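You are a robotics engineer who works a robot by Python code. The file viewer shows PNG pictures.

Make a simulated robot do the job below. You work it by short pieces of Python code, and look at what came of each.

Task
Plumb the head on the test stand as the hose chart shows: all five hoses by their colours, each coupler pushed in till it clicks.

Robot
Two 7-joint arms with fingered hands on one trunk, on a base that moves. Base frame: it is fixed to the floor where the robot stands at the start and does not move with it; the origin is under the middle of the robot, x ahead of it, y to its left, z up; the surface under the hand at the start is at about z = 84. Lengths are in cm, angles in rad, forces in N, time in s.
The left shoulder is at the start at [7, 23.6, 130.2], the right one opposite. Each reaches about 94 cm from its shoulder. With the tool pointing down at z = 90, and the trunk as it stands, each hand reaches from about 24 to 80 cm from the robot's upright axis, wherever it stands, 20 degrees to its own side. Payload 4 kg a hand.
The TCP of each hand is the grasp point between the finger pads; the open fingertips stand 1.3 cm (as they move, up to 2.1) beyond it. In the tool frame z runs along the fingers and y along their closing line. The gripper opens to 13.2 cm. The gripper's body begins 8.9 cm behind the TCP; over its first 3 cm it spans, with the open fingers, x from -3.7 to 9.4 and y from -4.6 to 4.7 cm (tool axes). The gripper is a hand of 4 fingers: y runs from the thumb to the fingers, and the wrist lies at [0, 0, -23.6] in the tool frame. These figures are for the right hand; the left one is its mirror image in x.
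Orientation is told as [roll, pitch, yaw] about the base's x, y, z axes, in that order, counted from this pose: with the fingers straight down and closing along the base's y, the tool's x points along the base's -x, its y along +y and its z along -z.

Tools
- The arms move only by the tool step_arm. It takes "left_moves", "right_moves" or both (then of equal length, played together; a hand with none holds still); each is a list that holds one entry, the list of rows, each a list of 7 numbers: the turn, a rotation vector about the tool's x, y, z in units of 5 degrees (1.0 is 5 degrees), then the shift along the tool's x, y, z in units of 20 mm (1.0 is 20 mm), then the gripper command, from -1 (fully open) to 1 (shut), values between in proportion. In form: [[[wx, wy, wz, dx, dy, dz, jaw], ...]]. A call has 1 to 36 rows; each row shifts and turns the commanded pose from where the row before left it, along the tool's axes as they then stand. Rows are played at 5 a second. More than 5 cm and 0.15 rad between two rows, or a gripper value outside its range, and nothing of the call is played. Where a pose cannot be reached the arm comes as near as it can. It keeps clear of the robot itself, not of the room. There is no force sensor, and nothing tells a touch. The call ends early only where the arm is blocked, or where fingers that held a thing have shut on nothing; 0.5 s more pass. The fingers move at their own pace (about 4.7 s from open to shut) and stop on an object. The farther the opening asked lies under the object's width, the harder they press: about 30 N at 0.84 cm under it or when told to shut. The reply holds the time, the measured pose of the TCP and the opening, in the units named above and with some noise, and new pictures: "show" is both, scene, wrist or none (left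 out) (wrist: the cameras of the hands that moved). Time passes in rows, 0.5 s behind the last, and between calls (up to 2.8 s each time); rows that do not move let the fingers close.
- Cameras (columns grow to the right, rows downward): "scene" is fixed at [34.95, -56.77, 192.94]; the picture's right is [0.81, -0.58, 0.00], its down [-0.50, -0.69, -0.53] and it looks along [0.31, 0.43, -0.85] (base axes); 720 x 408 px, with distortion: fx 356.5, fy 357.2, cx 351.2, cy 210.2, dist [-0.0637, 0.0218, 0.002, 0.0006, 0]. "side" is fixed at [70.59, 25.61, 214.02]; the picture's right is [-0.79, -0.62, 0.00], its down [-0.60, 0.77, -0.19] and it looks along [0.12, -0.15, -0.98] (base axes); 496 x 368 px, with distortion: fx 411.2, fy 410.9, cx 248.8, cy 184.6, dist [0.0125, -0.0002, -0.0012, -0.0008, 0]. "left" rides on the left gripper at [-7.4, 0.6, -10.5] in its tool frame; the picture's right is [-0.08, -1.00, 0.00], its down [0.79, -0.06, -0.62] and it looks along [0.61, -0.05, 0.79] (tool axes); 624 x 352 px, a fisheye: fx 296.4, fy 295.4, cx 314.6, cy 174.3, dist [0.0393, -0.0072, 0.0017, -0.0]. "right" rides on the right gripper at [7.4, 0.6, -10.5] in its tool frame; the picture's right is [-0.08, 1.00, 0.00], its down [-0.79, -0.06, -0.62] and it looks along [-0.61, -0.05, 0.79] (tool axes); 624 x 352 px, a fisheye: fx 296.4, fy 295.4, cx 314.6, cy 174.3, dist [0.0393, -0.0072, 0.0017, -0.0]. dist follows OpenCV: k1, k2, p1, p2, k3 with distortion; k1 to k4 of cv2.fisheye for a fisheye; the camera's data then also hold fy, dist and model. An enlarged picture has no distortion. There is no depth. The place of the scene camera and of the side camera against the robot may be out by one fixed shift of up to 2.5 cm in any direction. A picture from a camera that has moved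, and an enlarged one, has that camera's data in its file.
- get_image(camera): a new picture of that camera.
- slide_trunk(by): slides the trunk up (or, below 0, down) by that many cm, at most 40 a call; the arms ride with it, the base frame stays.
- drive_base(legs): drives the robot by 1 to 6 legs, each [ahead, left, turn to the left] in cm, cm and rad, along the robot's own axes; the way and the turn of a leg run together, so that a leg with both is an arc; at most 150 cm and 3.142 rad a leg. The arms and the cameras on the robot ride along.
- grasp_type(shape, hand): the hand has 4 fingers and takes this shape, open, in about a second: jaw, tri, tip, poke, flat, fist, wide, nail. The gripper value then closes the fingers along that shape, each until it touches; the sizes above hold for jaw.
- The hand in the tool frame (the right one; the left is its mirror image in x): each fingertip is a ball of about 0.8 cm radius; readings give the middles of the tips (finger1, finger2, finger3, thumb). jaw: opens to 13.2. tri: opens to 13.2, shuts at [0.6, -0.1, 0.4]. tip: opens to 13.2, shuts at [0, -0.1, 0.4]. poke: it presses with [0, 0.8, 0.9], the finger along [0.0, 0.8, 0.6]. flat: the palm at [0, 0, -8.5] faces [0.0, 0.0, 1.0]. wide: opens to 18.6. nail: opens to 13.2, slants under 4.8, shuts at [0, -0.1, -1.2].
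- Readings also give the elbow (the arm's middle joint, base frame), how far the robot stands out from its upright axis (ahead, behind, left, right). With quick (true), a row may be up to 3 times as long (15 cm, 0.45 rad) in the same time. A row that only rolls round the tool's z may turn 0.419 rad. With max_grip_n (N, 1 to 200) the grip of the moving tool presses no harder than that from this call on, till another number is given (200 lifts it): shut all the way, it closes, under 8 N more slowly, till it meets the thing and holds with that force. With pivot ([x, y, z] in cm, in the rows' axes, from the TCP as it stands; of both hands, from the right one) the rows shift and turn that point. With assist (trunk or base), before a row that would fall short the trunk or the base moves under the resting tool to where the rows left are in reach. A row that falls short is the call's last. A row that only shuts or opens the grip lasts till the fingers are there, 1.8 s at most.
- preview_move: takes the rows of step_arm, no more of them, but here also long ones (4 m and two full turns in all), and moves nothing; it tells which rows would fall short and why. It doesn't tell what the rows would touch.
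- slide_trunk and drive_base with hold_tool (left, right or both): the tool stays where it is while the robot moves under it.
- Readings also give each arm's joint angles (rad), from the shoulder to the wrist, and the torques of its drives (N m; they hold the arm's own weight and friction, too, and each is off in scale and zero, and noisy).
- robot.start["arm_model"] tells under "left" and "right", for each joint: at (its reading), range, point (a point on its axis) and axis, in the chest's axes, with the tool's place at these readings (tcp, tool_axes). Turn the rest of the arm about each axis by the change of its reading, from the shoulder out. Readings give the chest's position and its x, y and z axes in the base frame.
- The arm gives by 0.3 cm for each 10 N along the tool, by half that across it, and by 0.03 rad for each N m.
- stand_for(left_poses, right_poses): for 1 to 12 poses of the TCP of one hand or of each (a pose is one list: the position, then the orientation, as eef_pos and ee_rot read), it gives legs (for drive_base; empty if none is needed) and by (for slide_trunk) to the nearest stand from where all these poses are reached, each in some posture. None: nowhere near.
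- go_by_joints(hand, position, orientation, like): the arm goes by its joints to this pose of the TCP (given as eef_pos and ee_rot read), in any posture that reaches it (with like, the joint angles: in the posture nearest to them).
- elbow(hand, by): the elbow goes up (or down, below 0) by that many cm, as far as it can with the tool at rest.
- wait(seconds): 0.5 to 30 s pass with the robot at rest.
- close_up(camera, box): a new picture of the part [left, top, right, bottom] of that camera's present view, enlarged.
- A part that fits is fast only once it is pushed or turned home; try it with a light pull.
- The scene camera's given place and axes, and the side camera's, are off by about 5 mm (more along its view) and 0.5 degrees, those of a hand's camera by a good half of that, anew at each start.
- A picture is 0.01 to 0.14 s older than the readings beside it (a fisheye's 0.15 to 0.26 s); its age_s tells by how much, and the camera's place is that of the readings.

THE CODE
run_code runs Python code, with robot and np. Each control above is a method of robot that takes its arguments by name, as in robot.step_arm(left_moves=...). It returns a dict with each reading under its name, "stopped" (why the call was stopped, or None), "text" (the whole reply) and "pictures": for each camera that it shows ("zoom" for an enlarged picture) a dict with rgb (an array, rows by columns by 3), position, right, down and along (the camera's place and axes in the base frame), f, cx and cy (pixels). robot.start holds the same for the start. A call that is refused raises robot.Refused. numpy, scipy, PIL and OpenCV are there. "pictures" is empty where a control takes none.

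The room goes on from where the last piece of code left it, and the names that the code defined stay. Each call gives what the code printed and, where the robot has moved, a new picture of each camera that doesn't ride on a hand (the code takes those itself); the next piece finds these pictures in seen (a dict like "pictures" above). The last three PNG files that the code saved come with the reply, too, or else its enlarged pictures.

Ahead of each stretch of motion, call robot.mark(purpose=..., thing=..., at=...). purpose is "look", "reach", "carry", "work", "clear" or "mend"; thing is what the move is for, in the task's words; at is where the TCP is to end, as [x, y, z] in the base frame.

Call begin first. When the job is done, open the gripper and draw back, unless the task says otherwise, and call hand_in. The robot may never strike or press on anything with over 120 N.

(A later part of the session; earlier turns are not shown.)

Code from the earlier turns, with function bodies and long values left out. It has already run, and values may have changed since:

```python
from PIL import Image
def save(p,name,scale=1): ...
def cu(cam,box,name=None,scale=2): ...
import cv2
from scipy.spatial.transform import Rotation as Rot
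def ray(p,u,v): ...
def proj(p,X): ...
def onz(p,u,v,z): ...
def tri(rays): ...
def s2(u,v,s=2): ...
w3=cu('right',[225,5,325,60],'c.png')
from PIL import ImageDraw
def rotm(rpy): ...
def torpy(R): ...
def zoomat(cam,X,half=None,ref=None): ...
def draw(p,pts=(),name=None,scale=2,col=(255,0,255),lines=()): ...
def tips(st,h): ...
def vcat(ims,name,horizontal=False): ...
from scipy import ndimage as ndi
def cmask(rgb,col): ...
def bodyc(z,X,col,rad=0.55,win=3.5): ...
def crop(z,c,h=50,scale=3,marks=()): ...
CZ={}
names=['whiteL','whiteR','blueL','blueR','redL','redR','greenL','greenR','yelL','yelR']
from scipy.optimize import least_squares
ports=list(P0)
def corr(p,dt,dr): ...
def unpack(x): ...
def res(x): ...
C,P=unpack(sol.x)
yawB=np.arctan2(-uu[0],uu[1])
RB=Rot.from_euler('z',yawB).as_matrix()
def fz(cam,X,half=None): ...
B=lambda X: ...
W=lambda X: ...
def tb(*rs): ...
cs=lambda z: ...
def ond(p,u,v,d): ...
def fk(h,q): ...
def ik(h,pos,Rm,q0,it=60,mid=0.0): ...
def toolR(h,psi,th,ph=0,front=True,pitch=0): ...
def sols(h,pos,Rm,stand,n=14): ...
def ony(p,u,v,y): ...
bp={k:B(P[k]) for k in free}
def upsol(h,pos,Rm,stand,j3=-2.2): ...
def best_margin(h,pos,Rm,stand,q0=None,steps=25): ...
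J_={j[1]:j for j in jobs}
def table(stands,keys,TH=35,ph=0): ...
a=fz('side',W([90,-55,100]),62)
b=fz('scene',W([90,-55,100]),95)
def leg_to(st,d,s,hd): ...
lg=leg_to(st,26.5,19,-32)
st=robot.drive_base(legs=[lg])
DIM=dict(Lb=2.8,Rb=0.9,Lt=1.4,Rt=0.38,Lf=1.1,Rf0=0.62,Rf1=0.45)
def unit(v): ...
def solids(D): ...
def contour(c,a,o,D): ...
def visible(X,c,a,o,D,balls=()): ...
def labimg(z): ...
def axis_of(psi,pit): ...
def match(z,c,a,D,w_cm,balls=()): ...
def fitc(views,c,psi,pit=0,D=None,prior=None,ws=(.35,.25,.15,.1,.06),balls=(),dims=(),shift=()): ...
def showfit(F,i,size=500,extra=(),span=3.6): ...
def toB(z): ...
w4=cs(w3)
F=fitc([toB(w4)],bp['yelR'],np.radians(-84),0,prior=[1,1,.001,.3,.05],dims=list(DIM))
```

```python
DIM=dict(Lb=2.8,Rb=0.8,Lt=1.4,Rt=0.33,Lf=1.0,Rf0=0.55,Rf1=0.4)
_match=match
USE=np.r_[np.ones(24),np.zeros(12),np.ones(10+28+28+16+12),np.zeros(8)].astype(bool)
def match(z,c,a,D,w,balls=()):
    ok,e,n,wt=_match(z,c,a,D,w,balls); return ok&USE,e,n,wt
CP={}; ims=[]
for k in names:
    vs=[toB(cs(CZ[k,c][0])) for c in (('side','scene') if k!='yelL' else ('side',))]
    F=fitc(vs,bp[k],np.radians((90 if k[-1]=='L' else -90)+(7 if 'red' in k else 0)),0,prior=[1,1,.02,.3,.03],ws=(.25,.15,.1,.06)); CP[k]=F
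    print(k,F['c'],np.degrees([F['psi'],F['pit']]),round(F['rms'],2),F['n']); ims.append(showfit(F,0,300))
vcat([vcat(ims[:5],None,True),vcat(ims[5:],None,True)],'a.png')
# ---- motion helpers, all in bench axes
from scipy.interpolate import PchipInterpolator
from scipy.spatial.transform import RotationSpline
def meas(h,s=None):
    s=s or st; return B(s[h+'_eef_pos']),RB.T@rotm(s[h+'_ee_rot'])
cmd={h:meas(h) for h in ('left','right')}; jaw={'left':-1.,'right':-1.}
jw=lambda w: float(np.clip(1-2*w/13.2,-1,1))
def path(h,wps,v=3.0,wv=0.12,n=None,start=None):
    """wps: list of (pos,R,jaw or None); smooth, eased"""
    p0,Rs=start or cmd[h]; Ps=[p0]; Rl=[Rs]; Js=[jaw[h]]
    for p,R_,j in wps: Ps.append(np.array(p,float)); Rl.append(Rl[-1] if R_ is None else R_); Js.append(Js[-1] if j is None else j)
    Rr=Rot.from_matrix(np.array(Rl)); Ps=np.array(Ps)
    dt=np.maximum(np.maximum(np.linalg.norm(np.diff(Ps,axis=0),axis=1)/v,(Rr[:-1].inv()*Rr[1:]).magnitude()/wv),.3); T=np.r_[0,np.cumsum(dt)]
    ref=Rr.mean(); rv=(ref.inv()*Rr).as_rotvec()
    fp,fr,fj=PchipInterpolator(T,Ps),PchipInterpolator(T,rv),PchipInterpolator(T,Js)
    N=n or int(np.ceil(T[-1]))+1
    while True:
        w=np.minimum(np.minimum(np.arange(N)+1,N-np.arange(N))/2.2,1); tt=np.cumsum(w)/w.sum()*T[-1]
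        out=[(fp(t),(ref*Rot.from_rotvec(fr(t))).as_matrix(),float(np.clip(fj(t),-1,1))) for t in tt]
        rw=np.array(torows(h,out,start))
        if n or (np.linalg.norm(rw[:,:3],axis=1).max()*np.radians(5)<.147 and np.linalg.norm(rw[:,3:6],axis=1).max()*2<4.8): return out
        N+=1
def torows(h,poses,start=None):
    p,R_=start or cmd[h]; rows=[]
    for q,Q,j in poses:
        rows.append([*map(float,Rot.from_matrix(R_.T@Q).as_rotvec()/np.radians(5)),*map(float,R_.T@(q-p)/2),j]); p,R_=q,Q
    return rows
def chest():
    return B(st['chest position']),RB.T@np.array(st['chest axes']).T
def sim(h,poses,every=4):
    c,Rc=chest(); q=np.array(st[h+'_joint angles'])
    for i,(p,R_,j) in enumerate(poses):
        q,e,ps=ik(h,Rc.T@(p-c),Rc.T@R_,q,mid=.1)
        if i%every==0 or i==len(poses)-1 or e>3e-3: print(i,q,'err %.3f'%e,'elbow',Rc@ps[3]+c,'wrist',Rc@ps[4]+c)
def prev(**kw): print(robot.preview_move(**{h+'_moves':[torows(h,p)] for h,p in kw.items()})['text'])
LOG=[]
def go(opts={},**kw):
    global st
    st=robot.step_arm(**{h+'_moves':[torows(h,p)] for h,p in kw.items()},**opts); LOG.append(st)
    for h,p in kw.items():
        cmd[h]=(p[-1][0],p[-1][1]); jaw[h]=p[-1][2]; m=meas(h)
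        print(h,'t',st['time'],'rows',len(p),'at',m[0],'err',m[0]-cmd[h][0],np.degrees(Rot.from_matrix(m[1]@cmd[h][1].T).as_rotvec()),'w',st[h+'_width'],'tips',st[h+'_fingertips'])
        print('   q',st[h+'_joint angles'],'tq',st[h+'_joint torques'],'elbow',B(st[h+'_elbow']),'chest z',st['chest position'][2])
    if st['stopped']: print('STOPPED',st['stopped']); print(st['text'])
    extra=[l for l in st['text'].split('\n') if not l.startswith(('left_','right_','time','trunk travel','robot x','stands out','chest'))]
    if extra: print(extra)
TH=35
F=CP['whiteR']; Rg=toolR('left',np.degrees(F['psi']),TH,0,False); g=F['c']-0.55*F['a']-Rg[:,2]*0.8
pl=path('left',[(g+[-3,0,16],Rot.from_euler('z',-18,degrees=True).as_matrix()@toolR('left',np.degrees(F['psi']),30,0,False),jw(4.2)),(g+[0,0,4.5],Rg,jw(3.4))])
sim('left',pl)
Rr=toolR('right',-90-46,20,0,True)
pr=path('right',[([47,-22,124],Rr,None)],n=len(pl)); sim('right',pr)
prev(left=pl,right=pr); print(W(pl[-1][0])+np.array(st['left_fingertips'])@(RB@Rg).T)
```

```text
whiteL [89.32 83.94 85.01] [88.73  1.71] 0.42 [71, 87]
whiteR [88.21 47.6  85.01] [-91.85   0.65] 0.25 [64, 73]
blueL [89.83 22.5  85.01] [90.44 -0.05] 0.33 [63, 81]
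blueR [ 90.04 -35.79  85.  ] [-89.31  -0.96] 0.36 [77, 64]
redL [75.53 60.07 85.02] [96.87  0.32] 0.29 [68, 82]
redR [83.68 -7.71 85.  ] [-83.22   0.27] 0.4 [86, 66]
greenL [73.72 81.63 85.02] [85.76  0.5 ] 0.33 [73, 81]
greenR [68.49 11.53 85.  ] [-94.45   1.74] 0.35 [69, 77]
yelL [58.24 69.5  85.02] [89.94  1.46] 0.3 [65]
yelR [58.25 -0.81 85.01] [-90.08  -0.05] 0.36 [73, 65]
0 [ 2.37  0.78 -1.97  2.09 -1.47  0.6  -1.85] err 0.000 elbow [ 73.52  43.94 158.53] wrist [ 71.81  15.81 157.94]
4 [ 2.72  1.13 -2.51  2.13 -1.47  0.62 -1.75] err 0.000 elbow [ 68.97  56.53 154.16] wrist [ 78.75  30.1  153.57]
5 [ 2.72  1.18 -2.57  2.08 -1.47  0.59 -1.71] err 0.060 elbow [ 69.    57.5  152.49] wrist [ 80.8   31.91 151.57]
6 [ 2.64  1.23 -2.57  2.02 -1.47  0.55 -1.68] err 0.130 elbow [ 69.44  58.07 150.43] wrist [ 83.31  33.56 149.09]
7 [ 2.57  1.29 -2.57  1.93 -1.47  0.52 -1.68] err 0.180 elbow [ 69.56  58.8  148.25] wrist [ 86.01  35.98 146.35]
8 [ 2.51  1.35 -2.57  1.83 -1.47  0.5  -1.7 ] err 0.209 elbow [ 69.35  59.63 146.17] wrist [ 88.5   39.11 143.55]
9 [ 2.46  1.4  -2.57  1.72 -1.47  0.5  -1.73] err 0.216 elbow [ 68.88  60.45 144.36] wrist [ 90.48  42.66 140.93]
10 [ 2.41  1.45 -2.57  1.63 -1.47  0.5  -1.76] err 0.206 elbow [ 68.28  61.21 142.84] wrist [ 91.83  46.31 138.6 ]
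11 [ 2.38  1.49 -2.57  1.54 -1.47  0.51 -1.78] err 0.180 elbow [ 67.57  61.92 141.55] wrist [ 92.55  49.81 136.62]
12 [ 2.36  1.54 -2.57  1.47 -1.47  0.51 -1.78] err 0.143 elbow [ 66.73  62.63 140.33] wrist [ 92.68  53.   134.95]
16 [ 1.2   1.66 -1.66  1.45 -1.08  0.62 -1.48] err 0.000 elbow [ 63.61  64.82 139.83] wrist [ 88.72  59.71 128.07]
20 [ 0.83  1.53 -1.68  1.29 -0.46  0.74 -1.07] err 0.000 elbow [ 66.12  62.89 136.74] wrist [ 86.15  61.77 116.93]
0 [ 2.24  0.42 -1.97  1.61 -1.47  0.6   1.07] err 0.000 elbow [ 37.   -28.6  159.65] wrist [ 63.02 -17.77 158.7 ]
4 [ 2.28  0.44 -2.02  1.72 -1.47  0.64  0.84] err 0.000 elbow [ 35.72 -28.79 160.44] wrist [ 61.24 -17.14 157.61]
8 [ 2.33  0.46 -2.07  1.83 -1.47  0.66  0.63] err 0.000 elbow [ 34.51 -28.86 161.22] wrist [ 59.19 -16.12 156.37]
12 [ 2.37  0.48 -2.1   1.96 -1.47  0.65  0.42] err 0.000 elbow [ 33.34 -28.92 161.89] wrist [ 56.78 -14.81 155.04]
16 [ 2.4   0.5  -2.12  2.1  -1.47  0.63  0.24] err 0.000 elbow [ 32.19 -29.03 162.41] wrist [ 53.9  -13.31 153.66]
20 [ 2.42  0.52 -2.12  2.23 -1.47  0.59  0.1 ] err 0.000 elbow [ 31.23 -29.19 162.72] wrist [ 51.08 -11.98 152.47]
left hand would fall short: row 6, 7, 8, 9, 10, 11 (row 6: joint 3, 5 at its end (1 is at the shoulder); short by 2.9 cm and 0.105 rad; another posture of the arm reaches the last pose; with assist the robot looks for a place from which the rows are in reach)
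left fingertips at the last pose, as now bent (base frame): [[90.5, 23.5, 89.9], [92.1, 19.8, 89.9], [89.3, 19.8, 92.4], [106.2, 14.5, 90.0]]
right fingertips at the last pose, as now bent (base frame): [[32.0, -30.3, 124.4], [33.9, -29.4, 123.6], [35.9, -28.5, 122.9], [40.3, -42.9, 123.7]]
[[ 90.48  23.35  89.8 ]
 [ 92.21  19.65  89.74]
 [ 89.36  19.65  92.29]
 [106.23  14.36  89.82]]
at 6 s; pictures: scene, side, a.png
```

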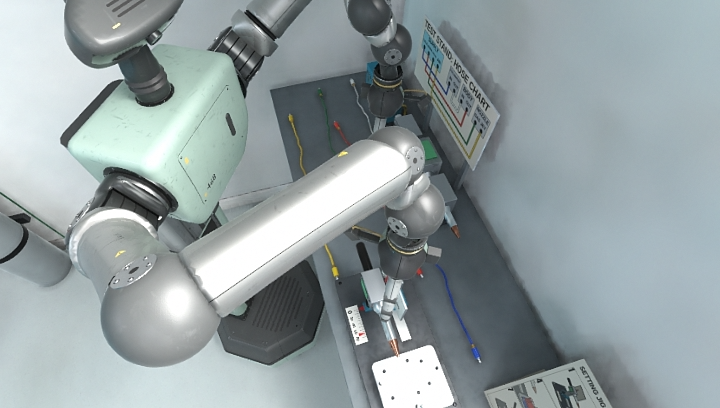

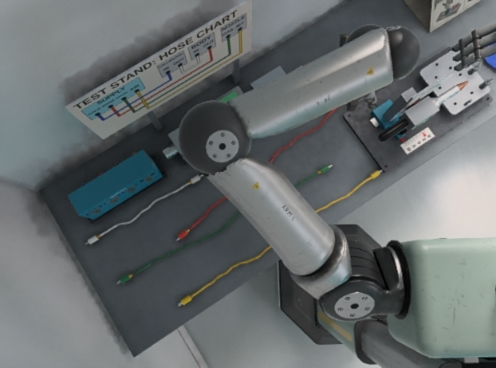

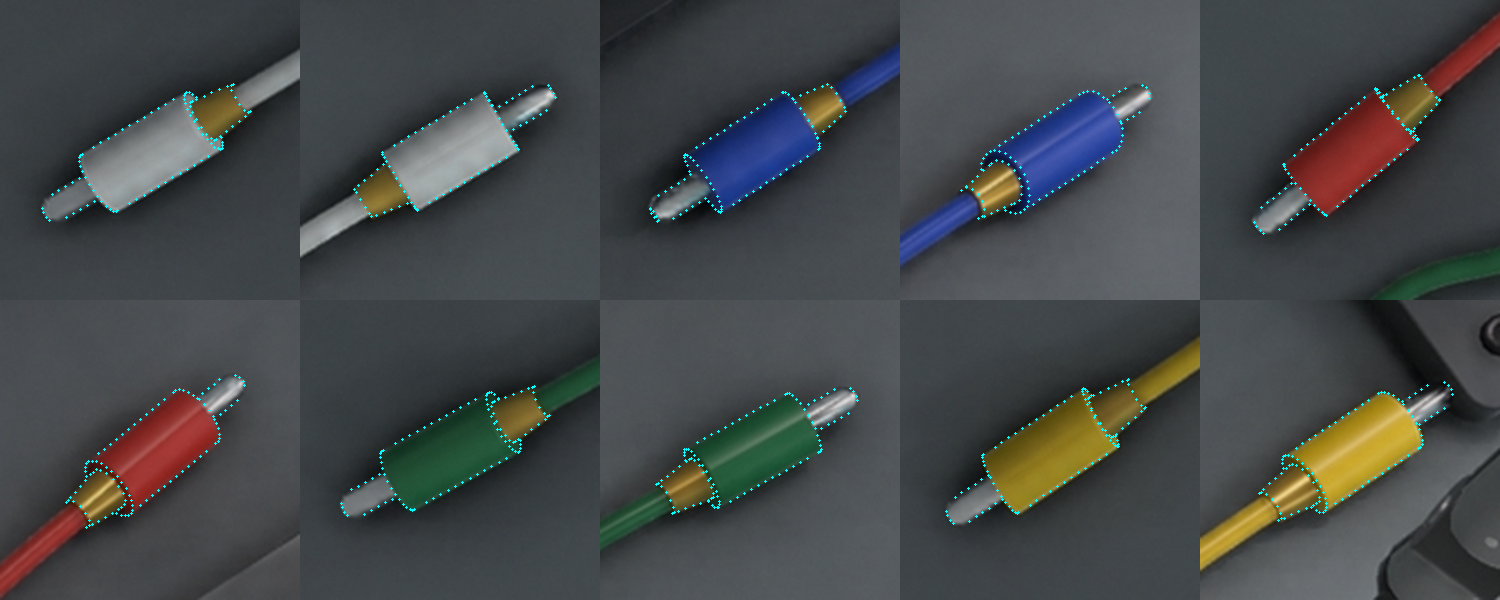

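```python
def Rz(a): return Rot.from_euler('z',a,degrees=True).as_matrix()
def lean(a,az=0): return Rz(az)@Rot.from_euler('y',-a,degrees=True).as_matrix()@Rz(-az)
def mid(A,Bm,f): return A@Rot.from_rotvec(Rot.from_matrix(A.T@Bm).as_rotvec()*f).as_matrix()
Rs=cmd['left'][1]
pl=path('left',[([82,34,112],lean(20,20)@mid(Rs,Rg,.45),jw(7)),(g+[-1,-1,12],lean(4,20)@mid(Rs,Rg,.9),jw(3.4)),(g+[0,0,4.5],Rg,jw(3.4))])
pl=[(p,R_,jw(3.4)) for p,R_,j in pl]
sim('left',pl)
pr=path('right',[([46,-22,121],lean(10,-50)@Rr,jw(3.4))],n=len(pl)); sim('right',pr,10)
prev(left=pl,right=pr); print(len(pl))
```

```text
0 [ 2.35  0.78 -1.94  2.11 -1.47  0.55 -1.83] err 0.000 elbow [ 73.88  43.6  158.14] wrist [ 71.15  15.55 157.52]
4 [ 2.36  1.16 -2.09  2.32 -1.47  0.26 -1.62] err 0.000 elbow [ 72.08  54.77 150.67] wrist [ 73.47  26.61 150.92]
8 [ 2.68  1.52 -2.57  2.29 -1.47  0.02 -1.58] err 0.007 elbow [ 66.76  62.53 142.21] wrist [ 77.29  36.44 144.12]
12 [ 1.5   1.76 -1.6   2.07 -1.24  0.06 -1.6 ] err 0.000 elbow [ 60.61  66.48 140.3 ] wrist [ 81.04  47.24 137.66]
16 [ 1.12  1.76 -1.55  1.7  -0.91  0.43 -1.48] err 0.000 elbow [ 60.86  66.32 141.66] wrist [ 84.87  57.23 130.  ]
20 [ 0.81  1.56 -1.61  1.34 -0.52  0.71 -1.13] err 0.000 elbow [ 65.49  63.45 137.69] wrist [ 86.17  61.54 118.61]
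21 [ 0.75  1.53 -1.59  1.29 -0.47  0.74 -1.08] err 0.000 elbow [ 66.06  62.92 136.65] wrist [ 86.19  61.76 116.95]
0 [ 2.24  0.42 -1.97  1.62 -1.47  0.6   1.07] err 0.000 elbow [ 37.01 -28.59 159.63] wrist [ 63.   -17.68 158.64]
10 [ 2.32  0.48 -2.05  1.97 -1.47  0.55  0.66] err 0.000 elbow [ 34.26 -29.24 160.95] wrist [ 57.02 -13.94 154.4 ]
20 [ 2.36  0.52 -2.07  2.39 -1.47  0.4   0.37] err 0.000 elbow [ 32.42 -29.87 161.33] wrist [ 48.15  -9.64 149.56]
21 [ 2.36  0.52 -2.07  2.41 -1.47  0.39  0.36] err 0.000 elbow [ 32.39 -29.89 161.33] wrist [ 47.67  -9.45 149.33]
left hand would fall short: row 9, 10, 11, 12, 13, 14 (row 9: joint 3, 5 at its end (1 is at the shoulder); short by 1.0 cm and 0.035 rad; another posture of the arm reaches the last pose; with assist the robot looks for a place from which the rows are in reach)
left fingertips at the last pose, as now bent (base frame): [[90.5, 23.5, 89.9], [92.1, 19.8, 89.9], [89.3, 19.8, 92.4], [106.2, 14.5, 90.0]]
right fingertips at the last pose, as now bent (base frame): [[31.1, -30.0, 120.2], [33.1, -29.2, 119.4], [35.1, -28.4, 118.6], [39.3, -42.5, 122.1]]
22
at 6 s; pictures: scene, side
```

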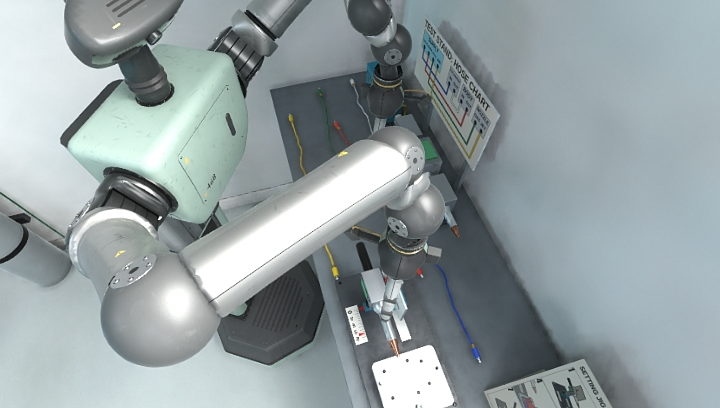

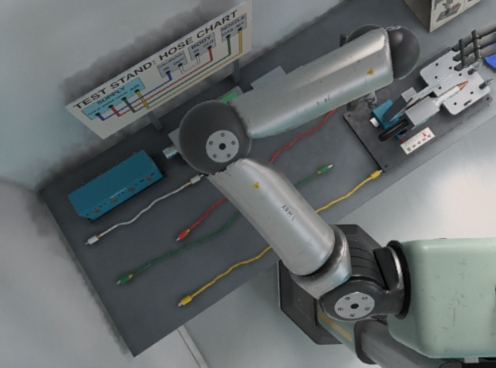

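```python
pl=path('left',[([80,33,107],lean(26,10)@mid(Rs,Rg,.45),None),(g+[-2,-1,10.5],lean(6,10)@mid(Rs,Rg,.88),None),(g+[0,0,4.5],Rg,None)])
pl=[(p,R_,jw(3.4)) for p,R_,j in pl]
sim('left',pl,3)
pr=path('right',[([48,-23,121],lean(10,-50)@Rr,jw(3.4))],n=len(pl)); pr=[(p,R_,jw(3.4)) for p,R_,j in pr]
prev(left=pl,right=pr); print(len(pl))
for i,(p,R_,j) in enumerate(pl):
    w=max(13.2-2.8*.2*i,3.4); print(i,p,p+R_@[0,-w/2-1.8,.5])
```

```text
0 [ 2.33  0.78 -1.92  2.12 -1.47  0.53 -1.82] err 0.000 elbow [ 74.11  43.55 157.78] wrist [ 70.85  15.55 157.22]
3 [ 2.2   1.08 -1.9   2.38 -1.47  0.21 -1.58] err 0.000 elbow [ 74.19  51.6  150.48] wrist [ 70.66  23.63 150.42]
6 [ 1.96  1.38 -1.83  2.47 -1.45 -0.09 -1.53] err 0.000 elbow [ 70.53  59.01 142.93] wrist [ 72.03  30.87 143.88]
9 [ 1.61  1.64 -1.69  2.41 -1.28 -0.26 -1.6 ] err 0.000 elbow [ 64.2   64.44 139.79] wrist [ 73.89  38.01 138.08]
12 [ 1.29  1.8  -1.58  2.26 -1.   -0.18 -1.65] err 0.000 elbow [ 59.48  66.99 141.4 ] wrist [ 75.96  45.4  133.84]
15 [ 1.05  1.84 -1.53  1.98 -0.79  0.16 -1.59] err 0.000 elbow [ 58.69  67.2  143.34] wrist [ 79.51  53.26 130.4 ]
18 [ 0.86  1.75 -1.51  1.66 -0.64  0.5  -1.41] err 0.000 elbow [ 61.6   65.9  142.27] wrist [ 83.26  59.14 125.53]
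21 [ 0.69  1.56 -1.5   1.34 -0.5   0.7  -1.13] err 0.000 elbow [ 65.44  63.48 137.65] wrist [ 85.88  61.57 118.31]
22 [ 0.65  1.52 -1.48  1.29 -0.48  0.73 -1.09] err 0.000 elbow [ 65.99  62.96 136.55] wrist [ 86.24  61.76 116.96]
every row is in reach
left fingertips at the last pose, as now bent (base frame): [[90.4, 23.5, 89.9], [92.1, 19.8, 89.9], [89.3, 19.8, 92.4], [106.2, 14.5, 90.0]]
right fingertips at the last pose, as now bent (base frame): [[32.6, -31.6, 120.2], [34.6, -30.8, 119.4], [36.6, -30.0, 118.6], [40.8, -44.1, 122.1]]
23
0 [ 75.29  14.03 126.92] [ 71.17   6.71 126.45]
1 [ 75.66  16.01 124.62] [ 72.23   8.65 124.22]
2 [ 76.1   18.15 122.17] [ 73.39  10.78 121.91]
3 [ 76.55  20.25 119.81] [ 74.54  12.95 119.72]
4 [ 77.02  22.31 117.54] [ 75.68  15.14 117.64]
5 [ 77.52  24.32 115.39] [ 76.81  17.35 115.68]
6 [ 78.03  26.29 113.34] [ 77.92  19.57 113.82]
7 [ 78.56  28.21 111.41] [ 79.01  21.8  112.06]
8 [ 79.1   30.09 109.61] [ 80.07  24.03 110.4 ]
9 [ 79.66  31.91 107.94] [ 81.09  26.26 108.84]
10 [ 80.23  33.71 106.42] [ 82.08  28.49 107.39]
11 [ 80.83  35.59 105.11] [ 83.05  30.84 106.13]
12 [ 81.47  37.53 103.96] [ 84.01  33.27 105.  ]
13 [ 82.13  39.47 102.92] [ 84.93  35.73 103.95]
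14 [ 82.81  41.36 101.93] [ 85.81  38.13 102.89]
15 [ 83.51  43.12 100.94] [ 86.64  40.39 101.78]
16 [84.23 44.7  99.88] [ 87.41  42.45 100.55]
17 [84.96 46.04 98.7 ] [88.13 44.24 99.17]
18 [85.69 47.06 97.35] [88.9  45.62 97.63]
19 [86.42 47.74 95.74] [89.76 46.59 95.83]
20 [87.18 48.22 93.6 ] [90.61 47.39 93.49]
21 [87.89 48.52 91.32] [91.37 47.98 91.02]
22 [88.25 48.61 90.15] [91.73 48.21 89.74]
at 6 s; pictures: scene, side
```

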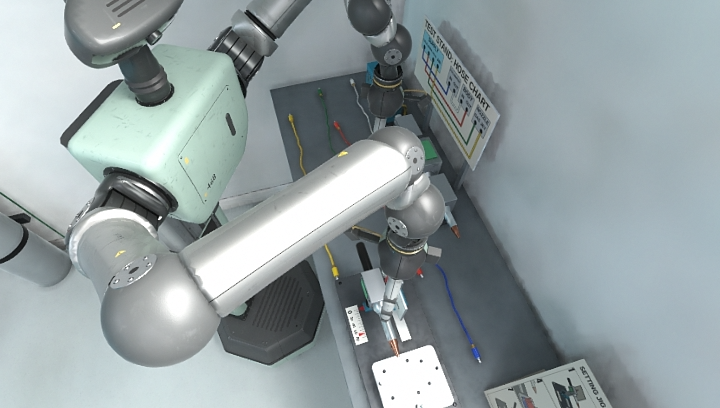

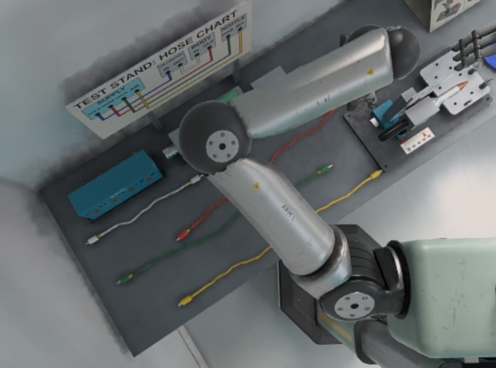

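```python
def hp(h):
    p=robot.get_image(camera=h)['pictures'][h]; p['cam']=h; return toB(p)
a=hp('left'); b=hp('right'); allp=[CP[k]['c'] for k in names]+[bp[k] for k in ports]
draw(a,allp,'a.png'); draw(b,allp,'b.png')
def hz(h,X,half=45):
    z=zoomat(h,W(X),half); return toB(z)
CAL=[]  # hand-camera views of known things
for h in ('left','right'):
  for k in ('greenR','yelR','redR','blueR'):
    z=hz(h,CP[k]['c']); u,v=proj(z,CP[k]['c'])
    if not(20<u<600 and 20<v<600): continue
    c=bodyc(z,CP[k]['c'],k[:-1])
    if c is None: continue
    F=fitc([z],onz(z,*c,85.02),CP[k]['psi'],0,prior=[1,1,.001,.05,.01]); print(h,k,F['c']-CP[k]['c'],F['n'],round(F['rms'],2)); CAL.append((h,k,z,F))
```

```text
left greenR [0.37 0.79 0.02] [23] 0.42
left yelR [0.42 0.01 0.01] [35] 0.33
right redR [-0.26 -0.07  0.02] [62] 0.35
right blueR [-0.26  0.03  0.02] [71] 0.41
at 6 s; pictures: a.png, b.png
```

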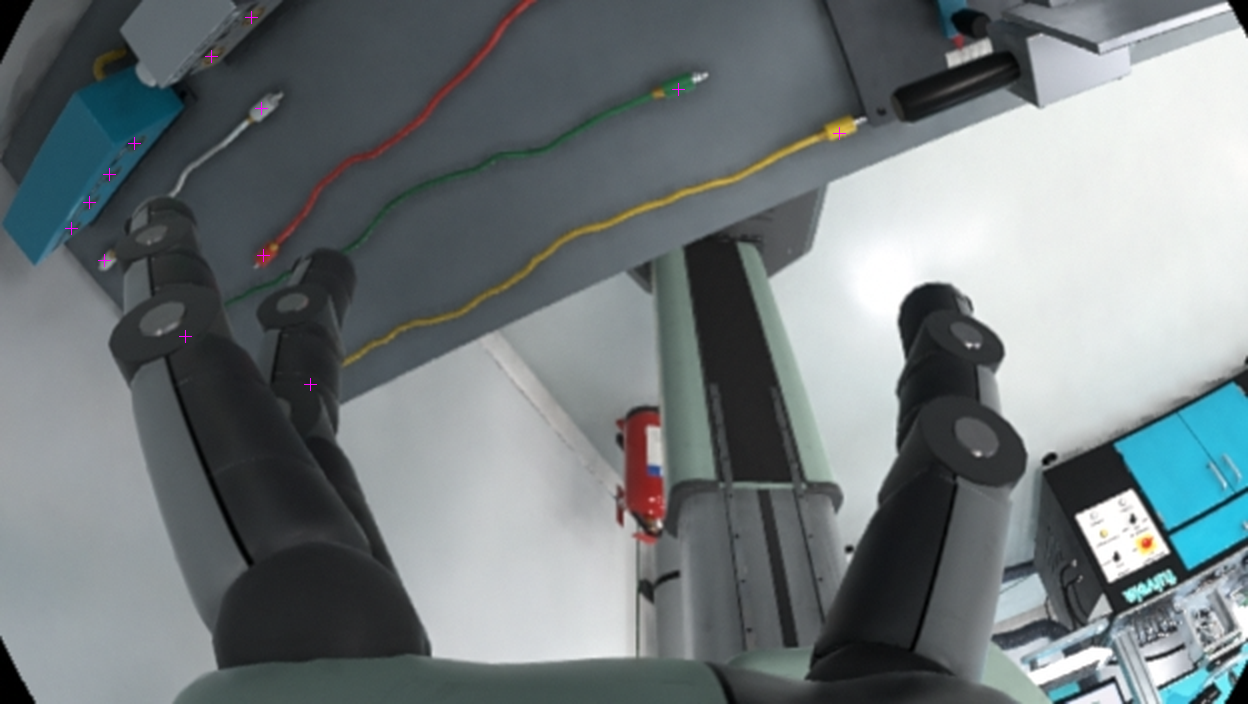

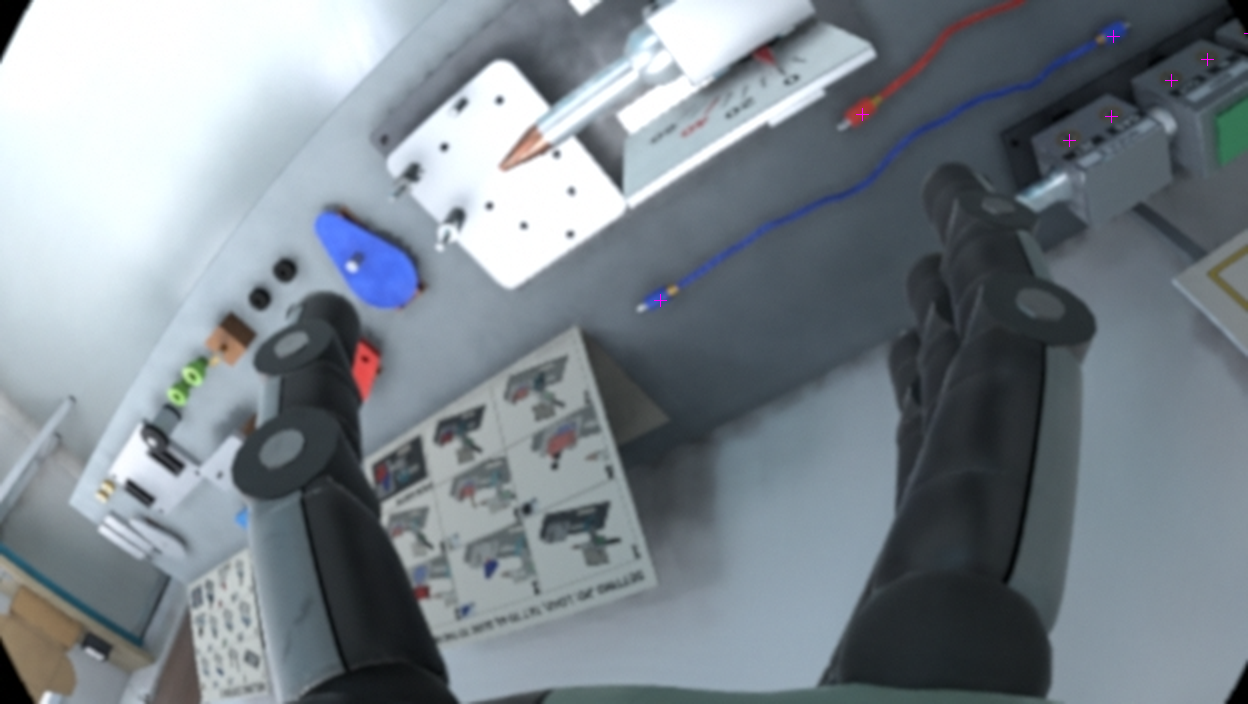

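```python
def mk(purpose,thing,X): robot.mark(purpose=purpose,thing=thing,at=[round(float(a),1) for a in W(X)])
mk('reach','white hose coupler',g)
st=robot.grasp_type(shape='tip',hand='right')
go(left=pl,right=pr)
a=hp('left'); 
def tipsB(h): 
    p,R_=meas(h); return p+np.array(st[h+'_fingertips'])@R_.T
draw(a,allp+list(tipsB('left')),'a.png')
def fzB(cam,X,half=None): return toB(fz(cam,W(X),half))
z=hz('left',(CP['whiteR']['c']+cmd['left'][0])/2,95); draw(z,[CP['whiteR']['c']]+list(tipsB('left')),'b.png',1.6)
s1=fzB('scene',g+[0,0,2]); s2_=fzB('side',g+[0,0,2]); vcat([draw(s1,tipsB('left'),scale=1.5),draw(s2_,tipsB('left'),scale=1.5)],'c.png')
```

```text
left t 12.6 rows 23 at [88.17 48.58 90.25] err [-0.07 -0.03  0.1 ] [-0.02 -0.33 -0.15] w 3.35 tips [[-2.27, 10.34, -1.16], [-0.04, 2.43, 0.49], [2.3, 10.21, -1.19], [0.08, -2.77, 0.38]]
   q [1.641, 1.527, -2.541, 1.319, -0.365, 0.744, -1.018] tq [5.1, -1.52, 6.47, -2.06, 0.73, 0.46, -0.1] elbow [ 66.19  62.81 137.86] chest z 140.15
right t 12.6 rows 23 at [ 47.87 -22.94 121.11] err [-0.13  0.06  0.11] [ 0.11  0.19 -0.19] w 3.39 tips [[2.26, 10.33, -1.37], [0.03, 2.39, 0.47], [-2.28, 10.32, -1.27], [-0.01, -2.64, 0.36]]
   q [2.499, 0.421, -2.272, 2.344, -1.271, 0.419, 0.314] tq [14.21, -1.57, 4.09, -6.24, -0.9, 0.05, -0.08] elbow [ 32.15 -25.92 164.99] chest z 140.15
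["left joints allow a turn about the tool's z of: [1.92, -4.014]", "right joints allow a turn about the tool's z of: [2.618, -3.316]"]
at 13 s; pictures: scene, side, a.png, b.png, c.png
```

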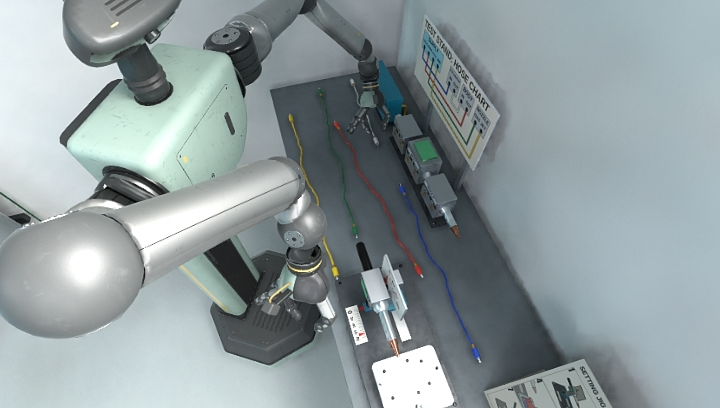

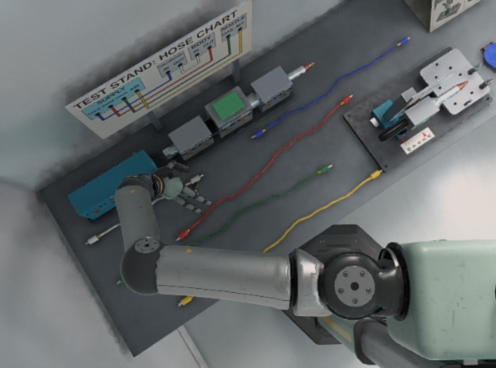

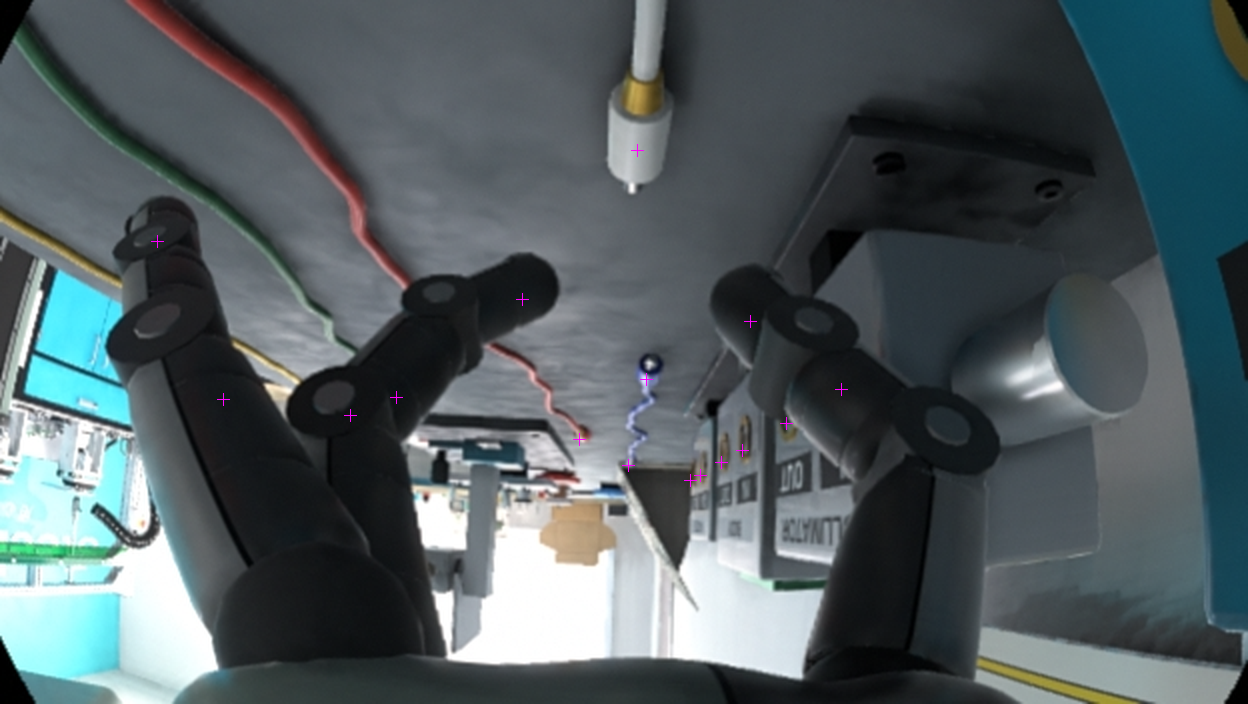

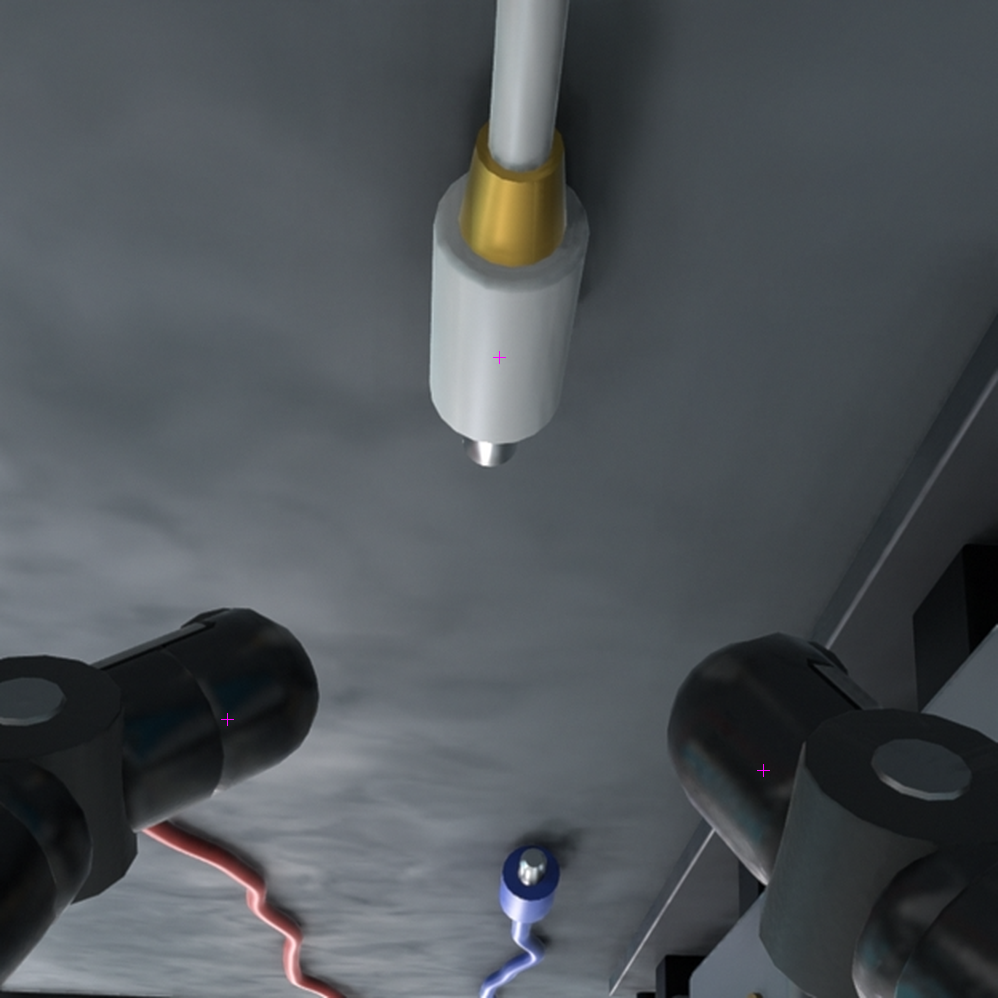

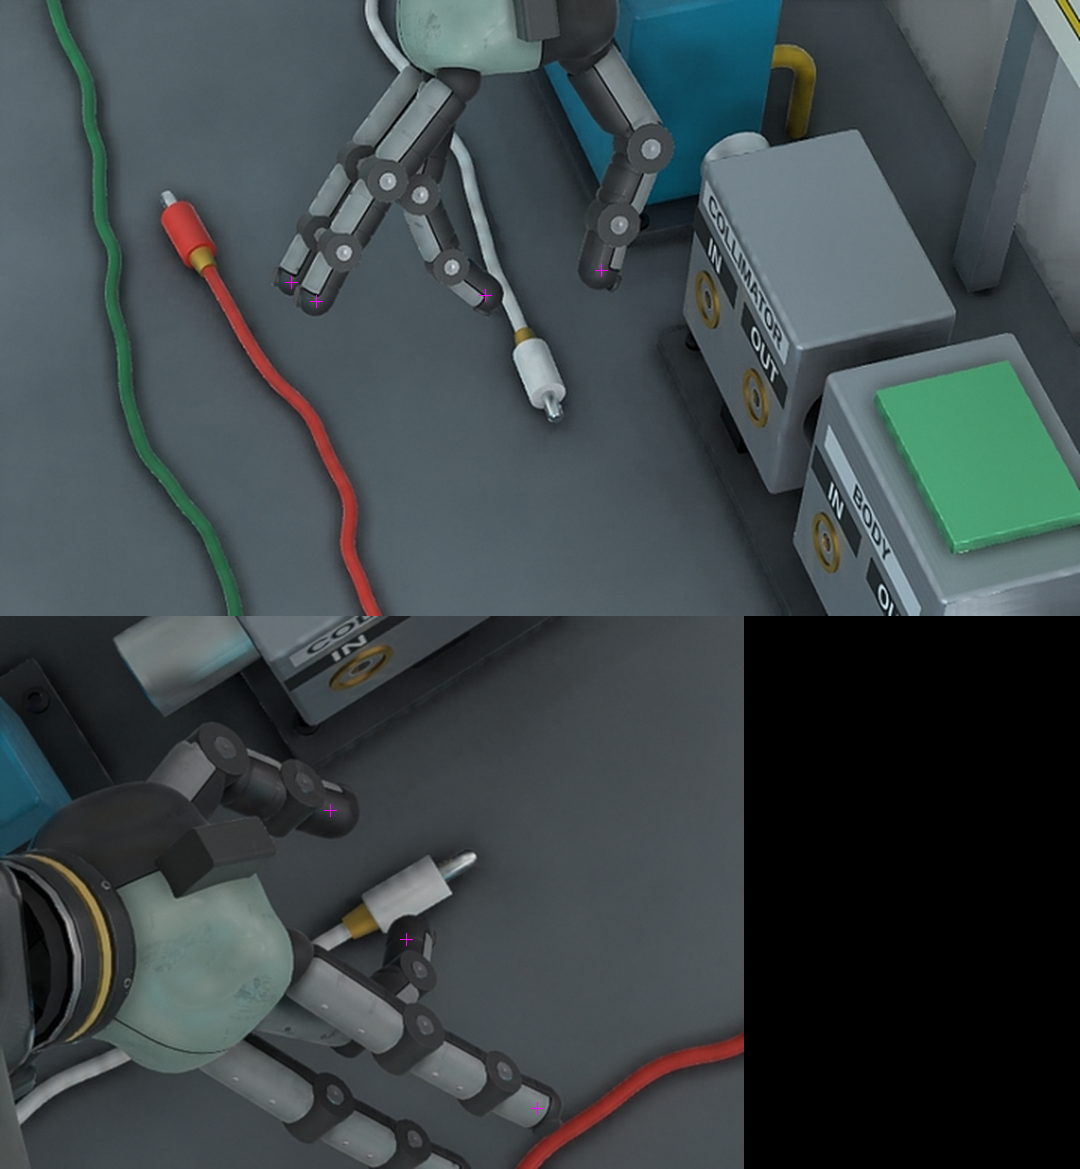

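```python
pm,Rm=meas('left')
for n,a_,b_ in (('thumb knuckle',(651,149),(224,748-616)),('thumb distal',(619,225),(304,783-616)),('f2 distal',(452,268),(420,973-616)),('f3 knuckle',(388,181),(424,1024-616)),('f3 distal',(344,253),(504,1071-616)),('thumb ball',(598,271),(333,812-616)),('f2 ball',(485,297),(410,938-616))):
    X,e=tri([ray(s1,*s2(*a_,1.5)),ray(s2_,*s2(*b_,1.5))]); print(n,X,e,Rm.T@(X-pm))
zw=hz('left',CP['whiteR']['c'],52); zb=hz('left',CP['blueL']['c'],52)
Fw=fitc([zw],CP['whiteR']['c']+[.05,0.1,-.45],CP['whiteR']['psi'],0); Fb=fitc([zb],CP['blueL']['c']+[.25,0,-.85],CP['blueL']['psi'],0,prior=[1,.3,1,.02,.02])
for F,k in ((Fw,'whiteR'),(Fb,'blueL')): print(F['c']-CP[k]['c'],np.degrees([F['psi'],F['pit']]),F['rms'],F['n'],F['sd'])
vcat([showfit(Fw,0,600),showfit(Fb,0,600)],'a.png',True)
print('cam in tool',Rm.T@(zw['position']-pm),Rm.T@zw['along'],Rm.T@zw['right'])
def onplane(p,u,v,X0,n):
    o,d=ray(p,u,v); return o+d*((X0-o)@n)/(d@n)
for nm,pic,uv,s_ in (('now',a,(948,428),st),):
    print(nm,Rm.T@(onplane(pic,*s2(*uv),pm-1.1*Rm[:,0],Rm[:,0])-pm), 'open',Rm.T@(onplane(pic,*s2(975,438),pm-1.1*Rm[:,0],Rm[:,0])-pm))
ZF=z
```

```text
thumb knuckle [93.4  50.   94.73] [0.0, 0.0] [ 1.23 -5.2  -4.57]
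thumb distal [91.62 48.44 92.3 ] [0.01, 0.01] [ 1.18 -3.46 -1.65]
f2 distal [84.14 48.6  91.73] [0.07, 0.07] [ 0.96  4.02 -1.16]
f3 knuckle [81.48 49.31 96.85] [0.01, 0.01] [ 3.4   6.68 -5.72]
f3 distal [79.19 47.99 94.67] [0.0, 0.0] [ 3.3   8.93 -3.14]
thumb ball [90.8  48.17 90.06] [0.03, 0.03] [ 0.14 -2.64  0.35]
f2 ball [85.69 48.28 89.87] [0.01, 0.01] [0.11 2.48 0.52]
[ 0.02  0.14 -0.5 ] [-91.31  -0.26] 0.9366434615178107 [75] [0.   0.04 0.03 0.   0.  ]
[ 0.25 -0.07 -0.65] [90.58  0.45] 0.1786419304104009 [42] [0.01 0.16 0.04 0.   0.01]
cam in tool [ -7.45   0.57 -10.57] [ 0.61 -0.05  0.79] [-0.08 -1.   -0.  ]
now [-1.1  -5.41 -4.11] open [-1.1  -5.88 -4.35]
at 13 s; pictures: a.png
```

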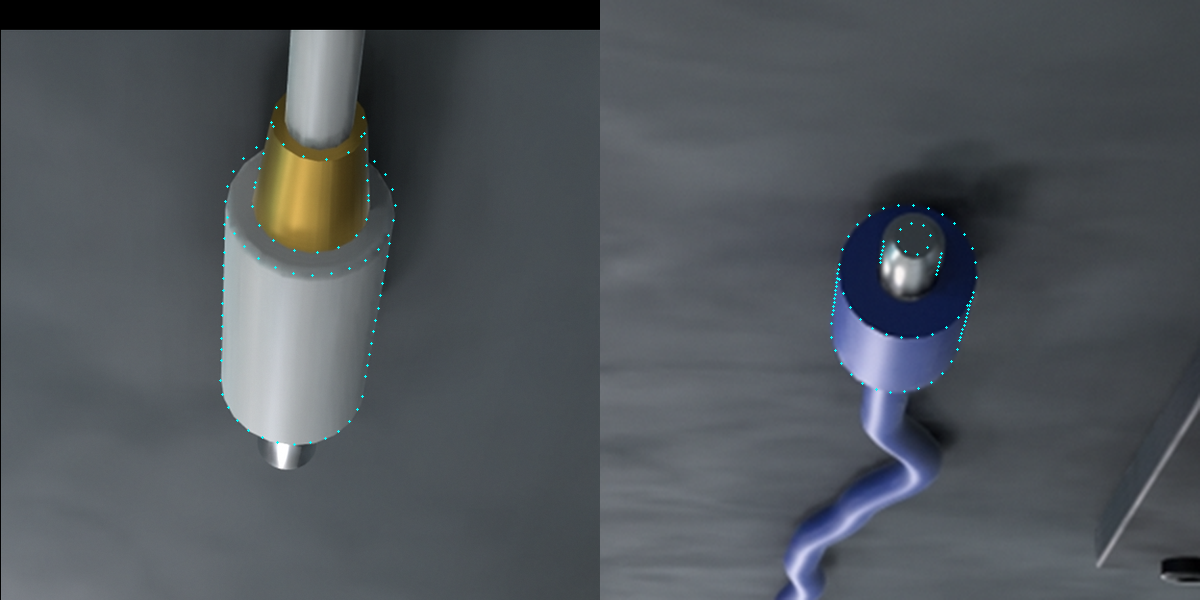

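```python
DIM['Lf']=1.08
PIN=np.array([0.02,-0.15,0.44])
off={'left':np.array([-.12,-.08,.18]),'right':np.zeros(3)}   # true minus commanded
def grasp_pose(h,c,psi,front,th=TH,ph=2.5,back=0.55,dz=0.07):
    R_=toolR(h,psi,th,ph,front); return np.array(c)-back*axis_of(np.radians(psi),0)+[0,0,dz]-R_@PIN-off[h],R_
F=CP['whiteR']; gp,Rg=grasp_pose('left',F['c'],np.degrees(F['psi']),False)
print(gp,gp+off['left']+np.array(st['left_fingertips'])@Rg.T)
pl=path('left',[(gp,Rg,None)],v=1.5); pl.append((gp,Rg,1.))
mk('reach','white hose coupler',gp)
go(left=pl,opts=dict(max_grip_n=25))
def look(h,X,half=60,name='a.png'):
    z=hz(h,X,half); a=fzB('scene',X); b=fzB('side',X)
    def cr(z,span):
        c=proj(z,X); hh=int(span*z['f']/((X-z['position'])@z['along'])); return crop(z,c,hh,1).resize((500,500),Image.LANCZOS)
    vcat([draw(z,[],scale=1000/624),vcat([cr(a,5),cr(b,5)],None)],name,True); return z,a,b
V=look('left',F['c'])
```

```text
[88.22 48.5  85.25] [[77.85 51.28 85.53]
 [85.65 48.25 85.11]
 [77.97 47.55 88.17]
 [90.85 48.05 85.04]]
left t 15.9 rows 6 at [88.19 48.66 85.56] err [-0.04  0.16  0.31] [-0.05 -0.15  0.15] w 1.13 tips [[-2.25, 9.42, -0.49], [0.01, 0.81, 0.37], [2.27, 9.54, -0.65], [-0.04, -1.76, 0.32]]
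   q [1.173, 1.384, -2.276, 1.166, -0.117, 0.817, -0.845] tq [5.27, 7.45, 3.93, -2.46, 0.09, 0.28, -0.13] elbow [ 68.95  60.15 135.1 ] chest z 140.11
["left joints allow a turn about the tool's z of: [2.269, -4.189]"]
at 16 s; pictures: scene, side, a.png
```

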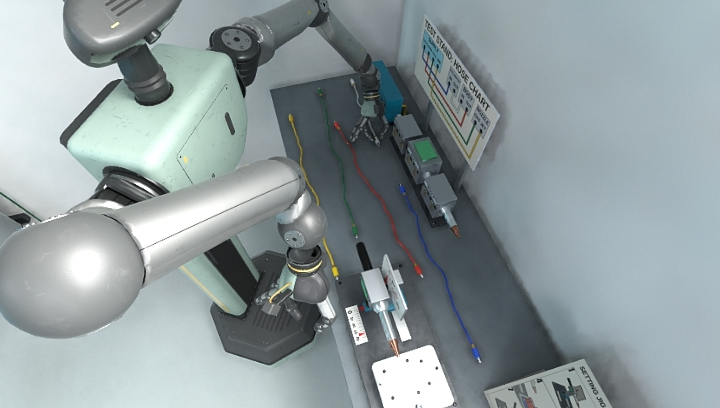

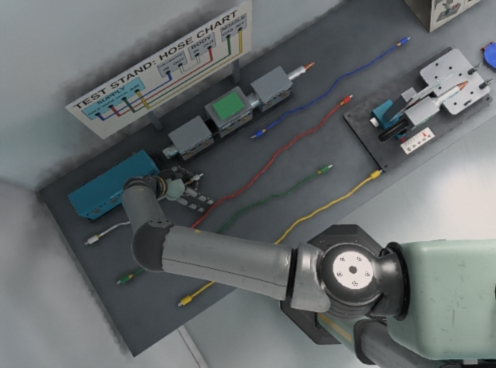

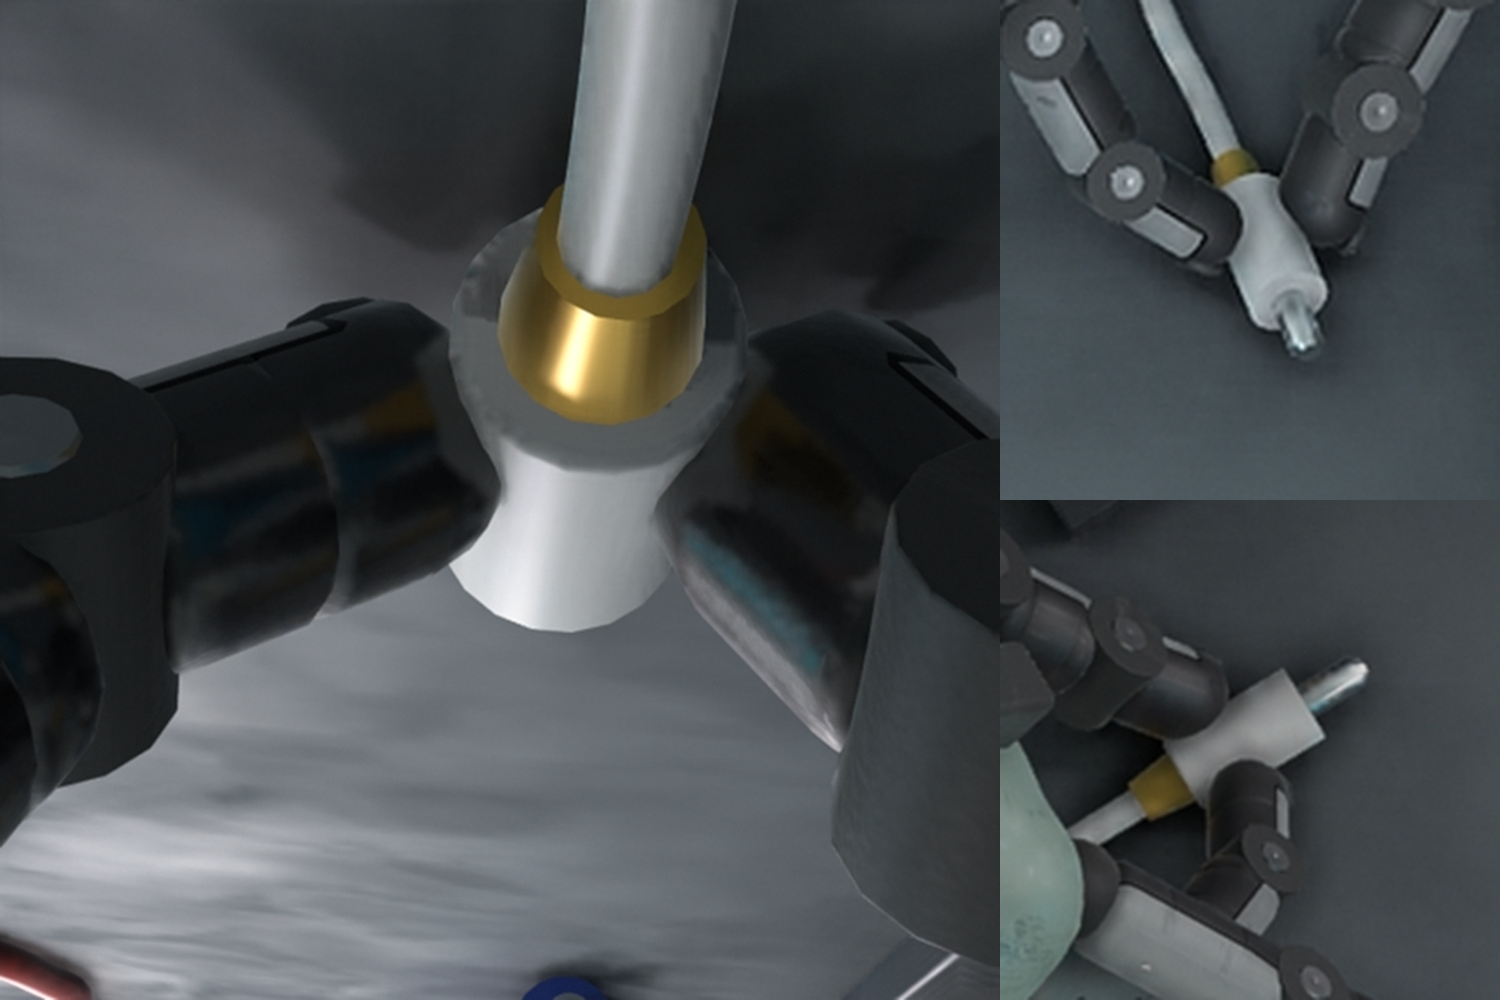

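```python
def balls(h,dv=np.zeros(3)):
    p,R_=meas(h); T=np.array(st[h+'_fingertips']); o=[]
    for t,e in ((T[1],[0,1.65,-1.65]),(T[3],[0,-1.1,-1.85])):
        for f in (0,.33,.66,1,1.4,1.8): o.append((p+R_@(t+f*np.array(e))+dv,.95 if f<.9 else 1.25))
    return o
Ff=fitc([V[1],V[2]],F['c']+[.2,0,0],F['psi'],0,balls=balls('left'),ws=(.2,.15,.1,.06)); print(Ff['c'],np.degrees([Ff['psi'],Ff['pit']]),Ff['rms'],Ff['n'],Ff['sd'])
print(tipsB('left'))
Fh=fitc([V[0]],Ff['c']+[0,.1,-.42],Ff['psi'],0,balls=balls('left',np.array([0,0,-.35])),ws=(.2,.15,.1,.06,.03)); print(Fh['c'],np.degrees([Fh['psi'],Fh['pit']]),Fh['rms'],Fh['n'],Fh['sd'])
vcat([showfit(Ff,0,500,tipsB('left')),showfit(Ff,1,500,tipsB('left')),showfit(Fh,0,500,span=2)],'a.png',True)
```

```text
[88.55 47.61 84.97] [-91.45   1.26] 0.29006057017230263 [49, 48] [0.01 0.01 0.03 0.01 0.02]
[[78.81 51.06 85.06]
 [87.36 48.46 85.3 ]
 [78.69 47.45 87.78]
 [89.93 48.45 85.2 ]]
[88.63 47.77 84.51] [-91.02  -0.28] 0.5861282204598867 [46] [0.   0.04 0.02 0.   0.  ]
at 16 s; pictures: a.png
```

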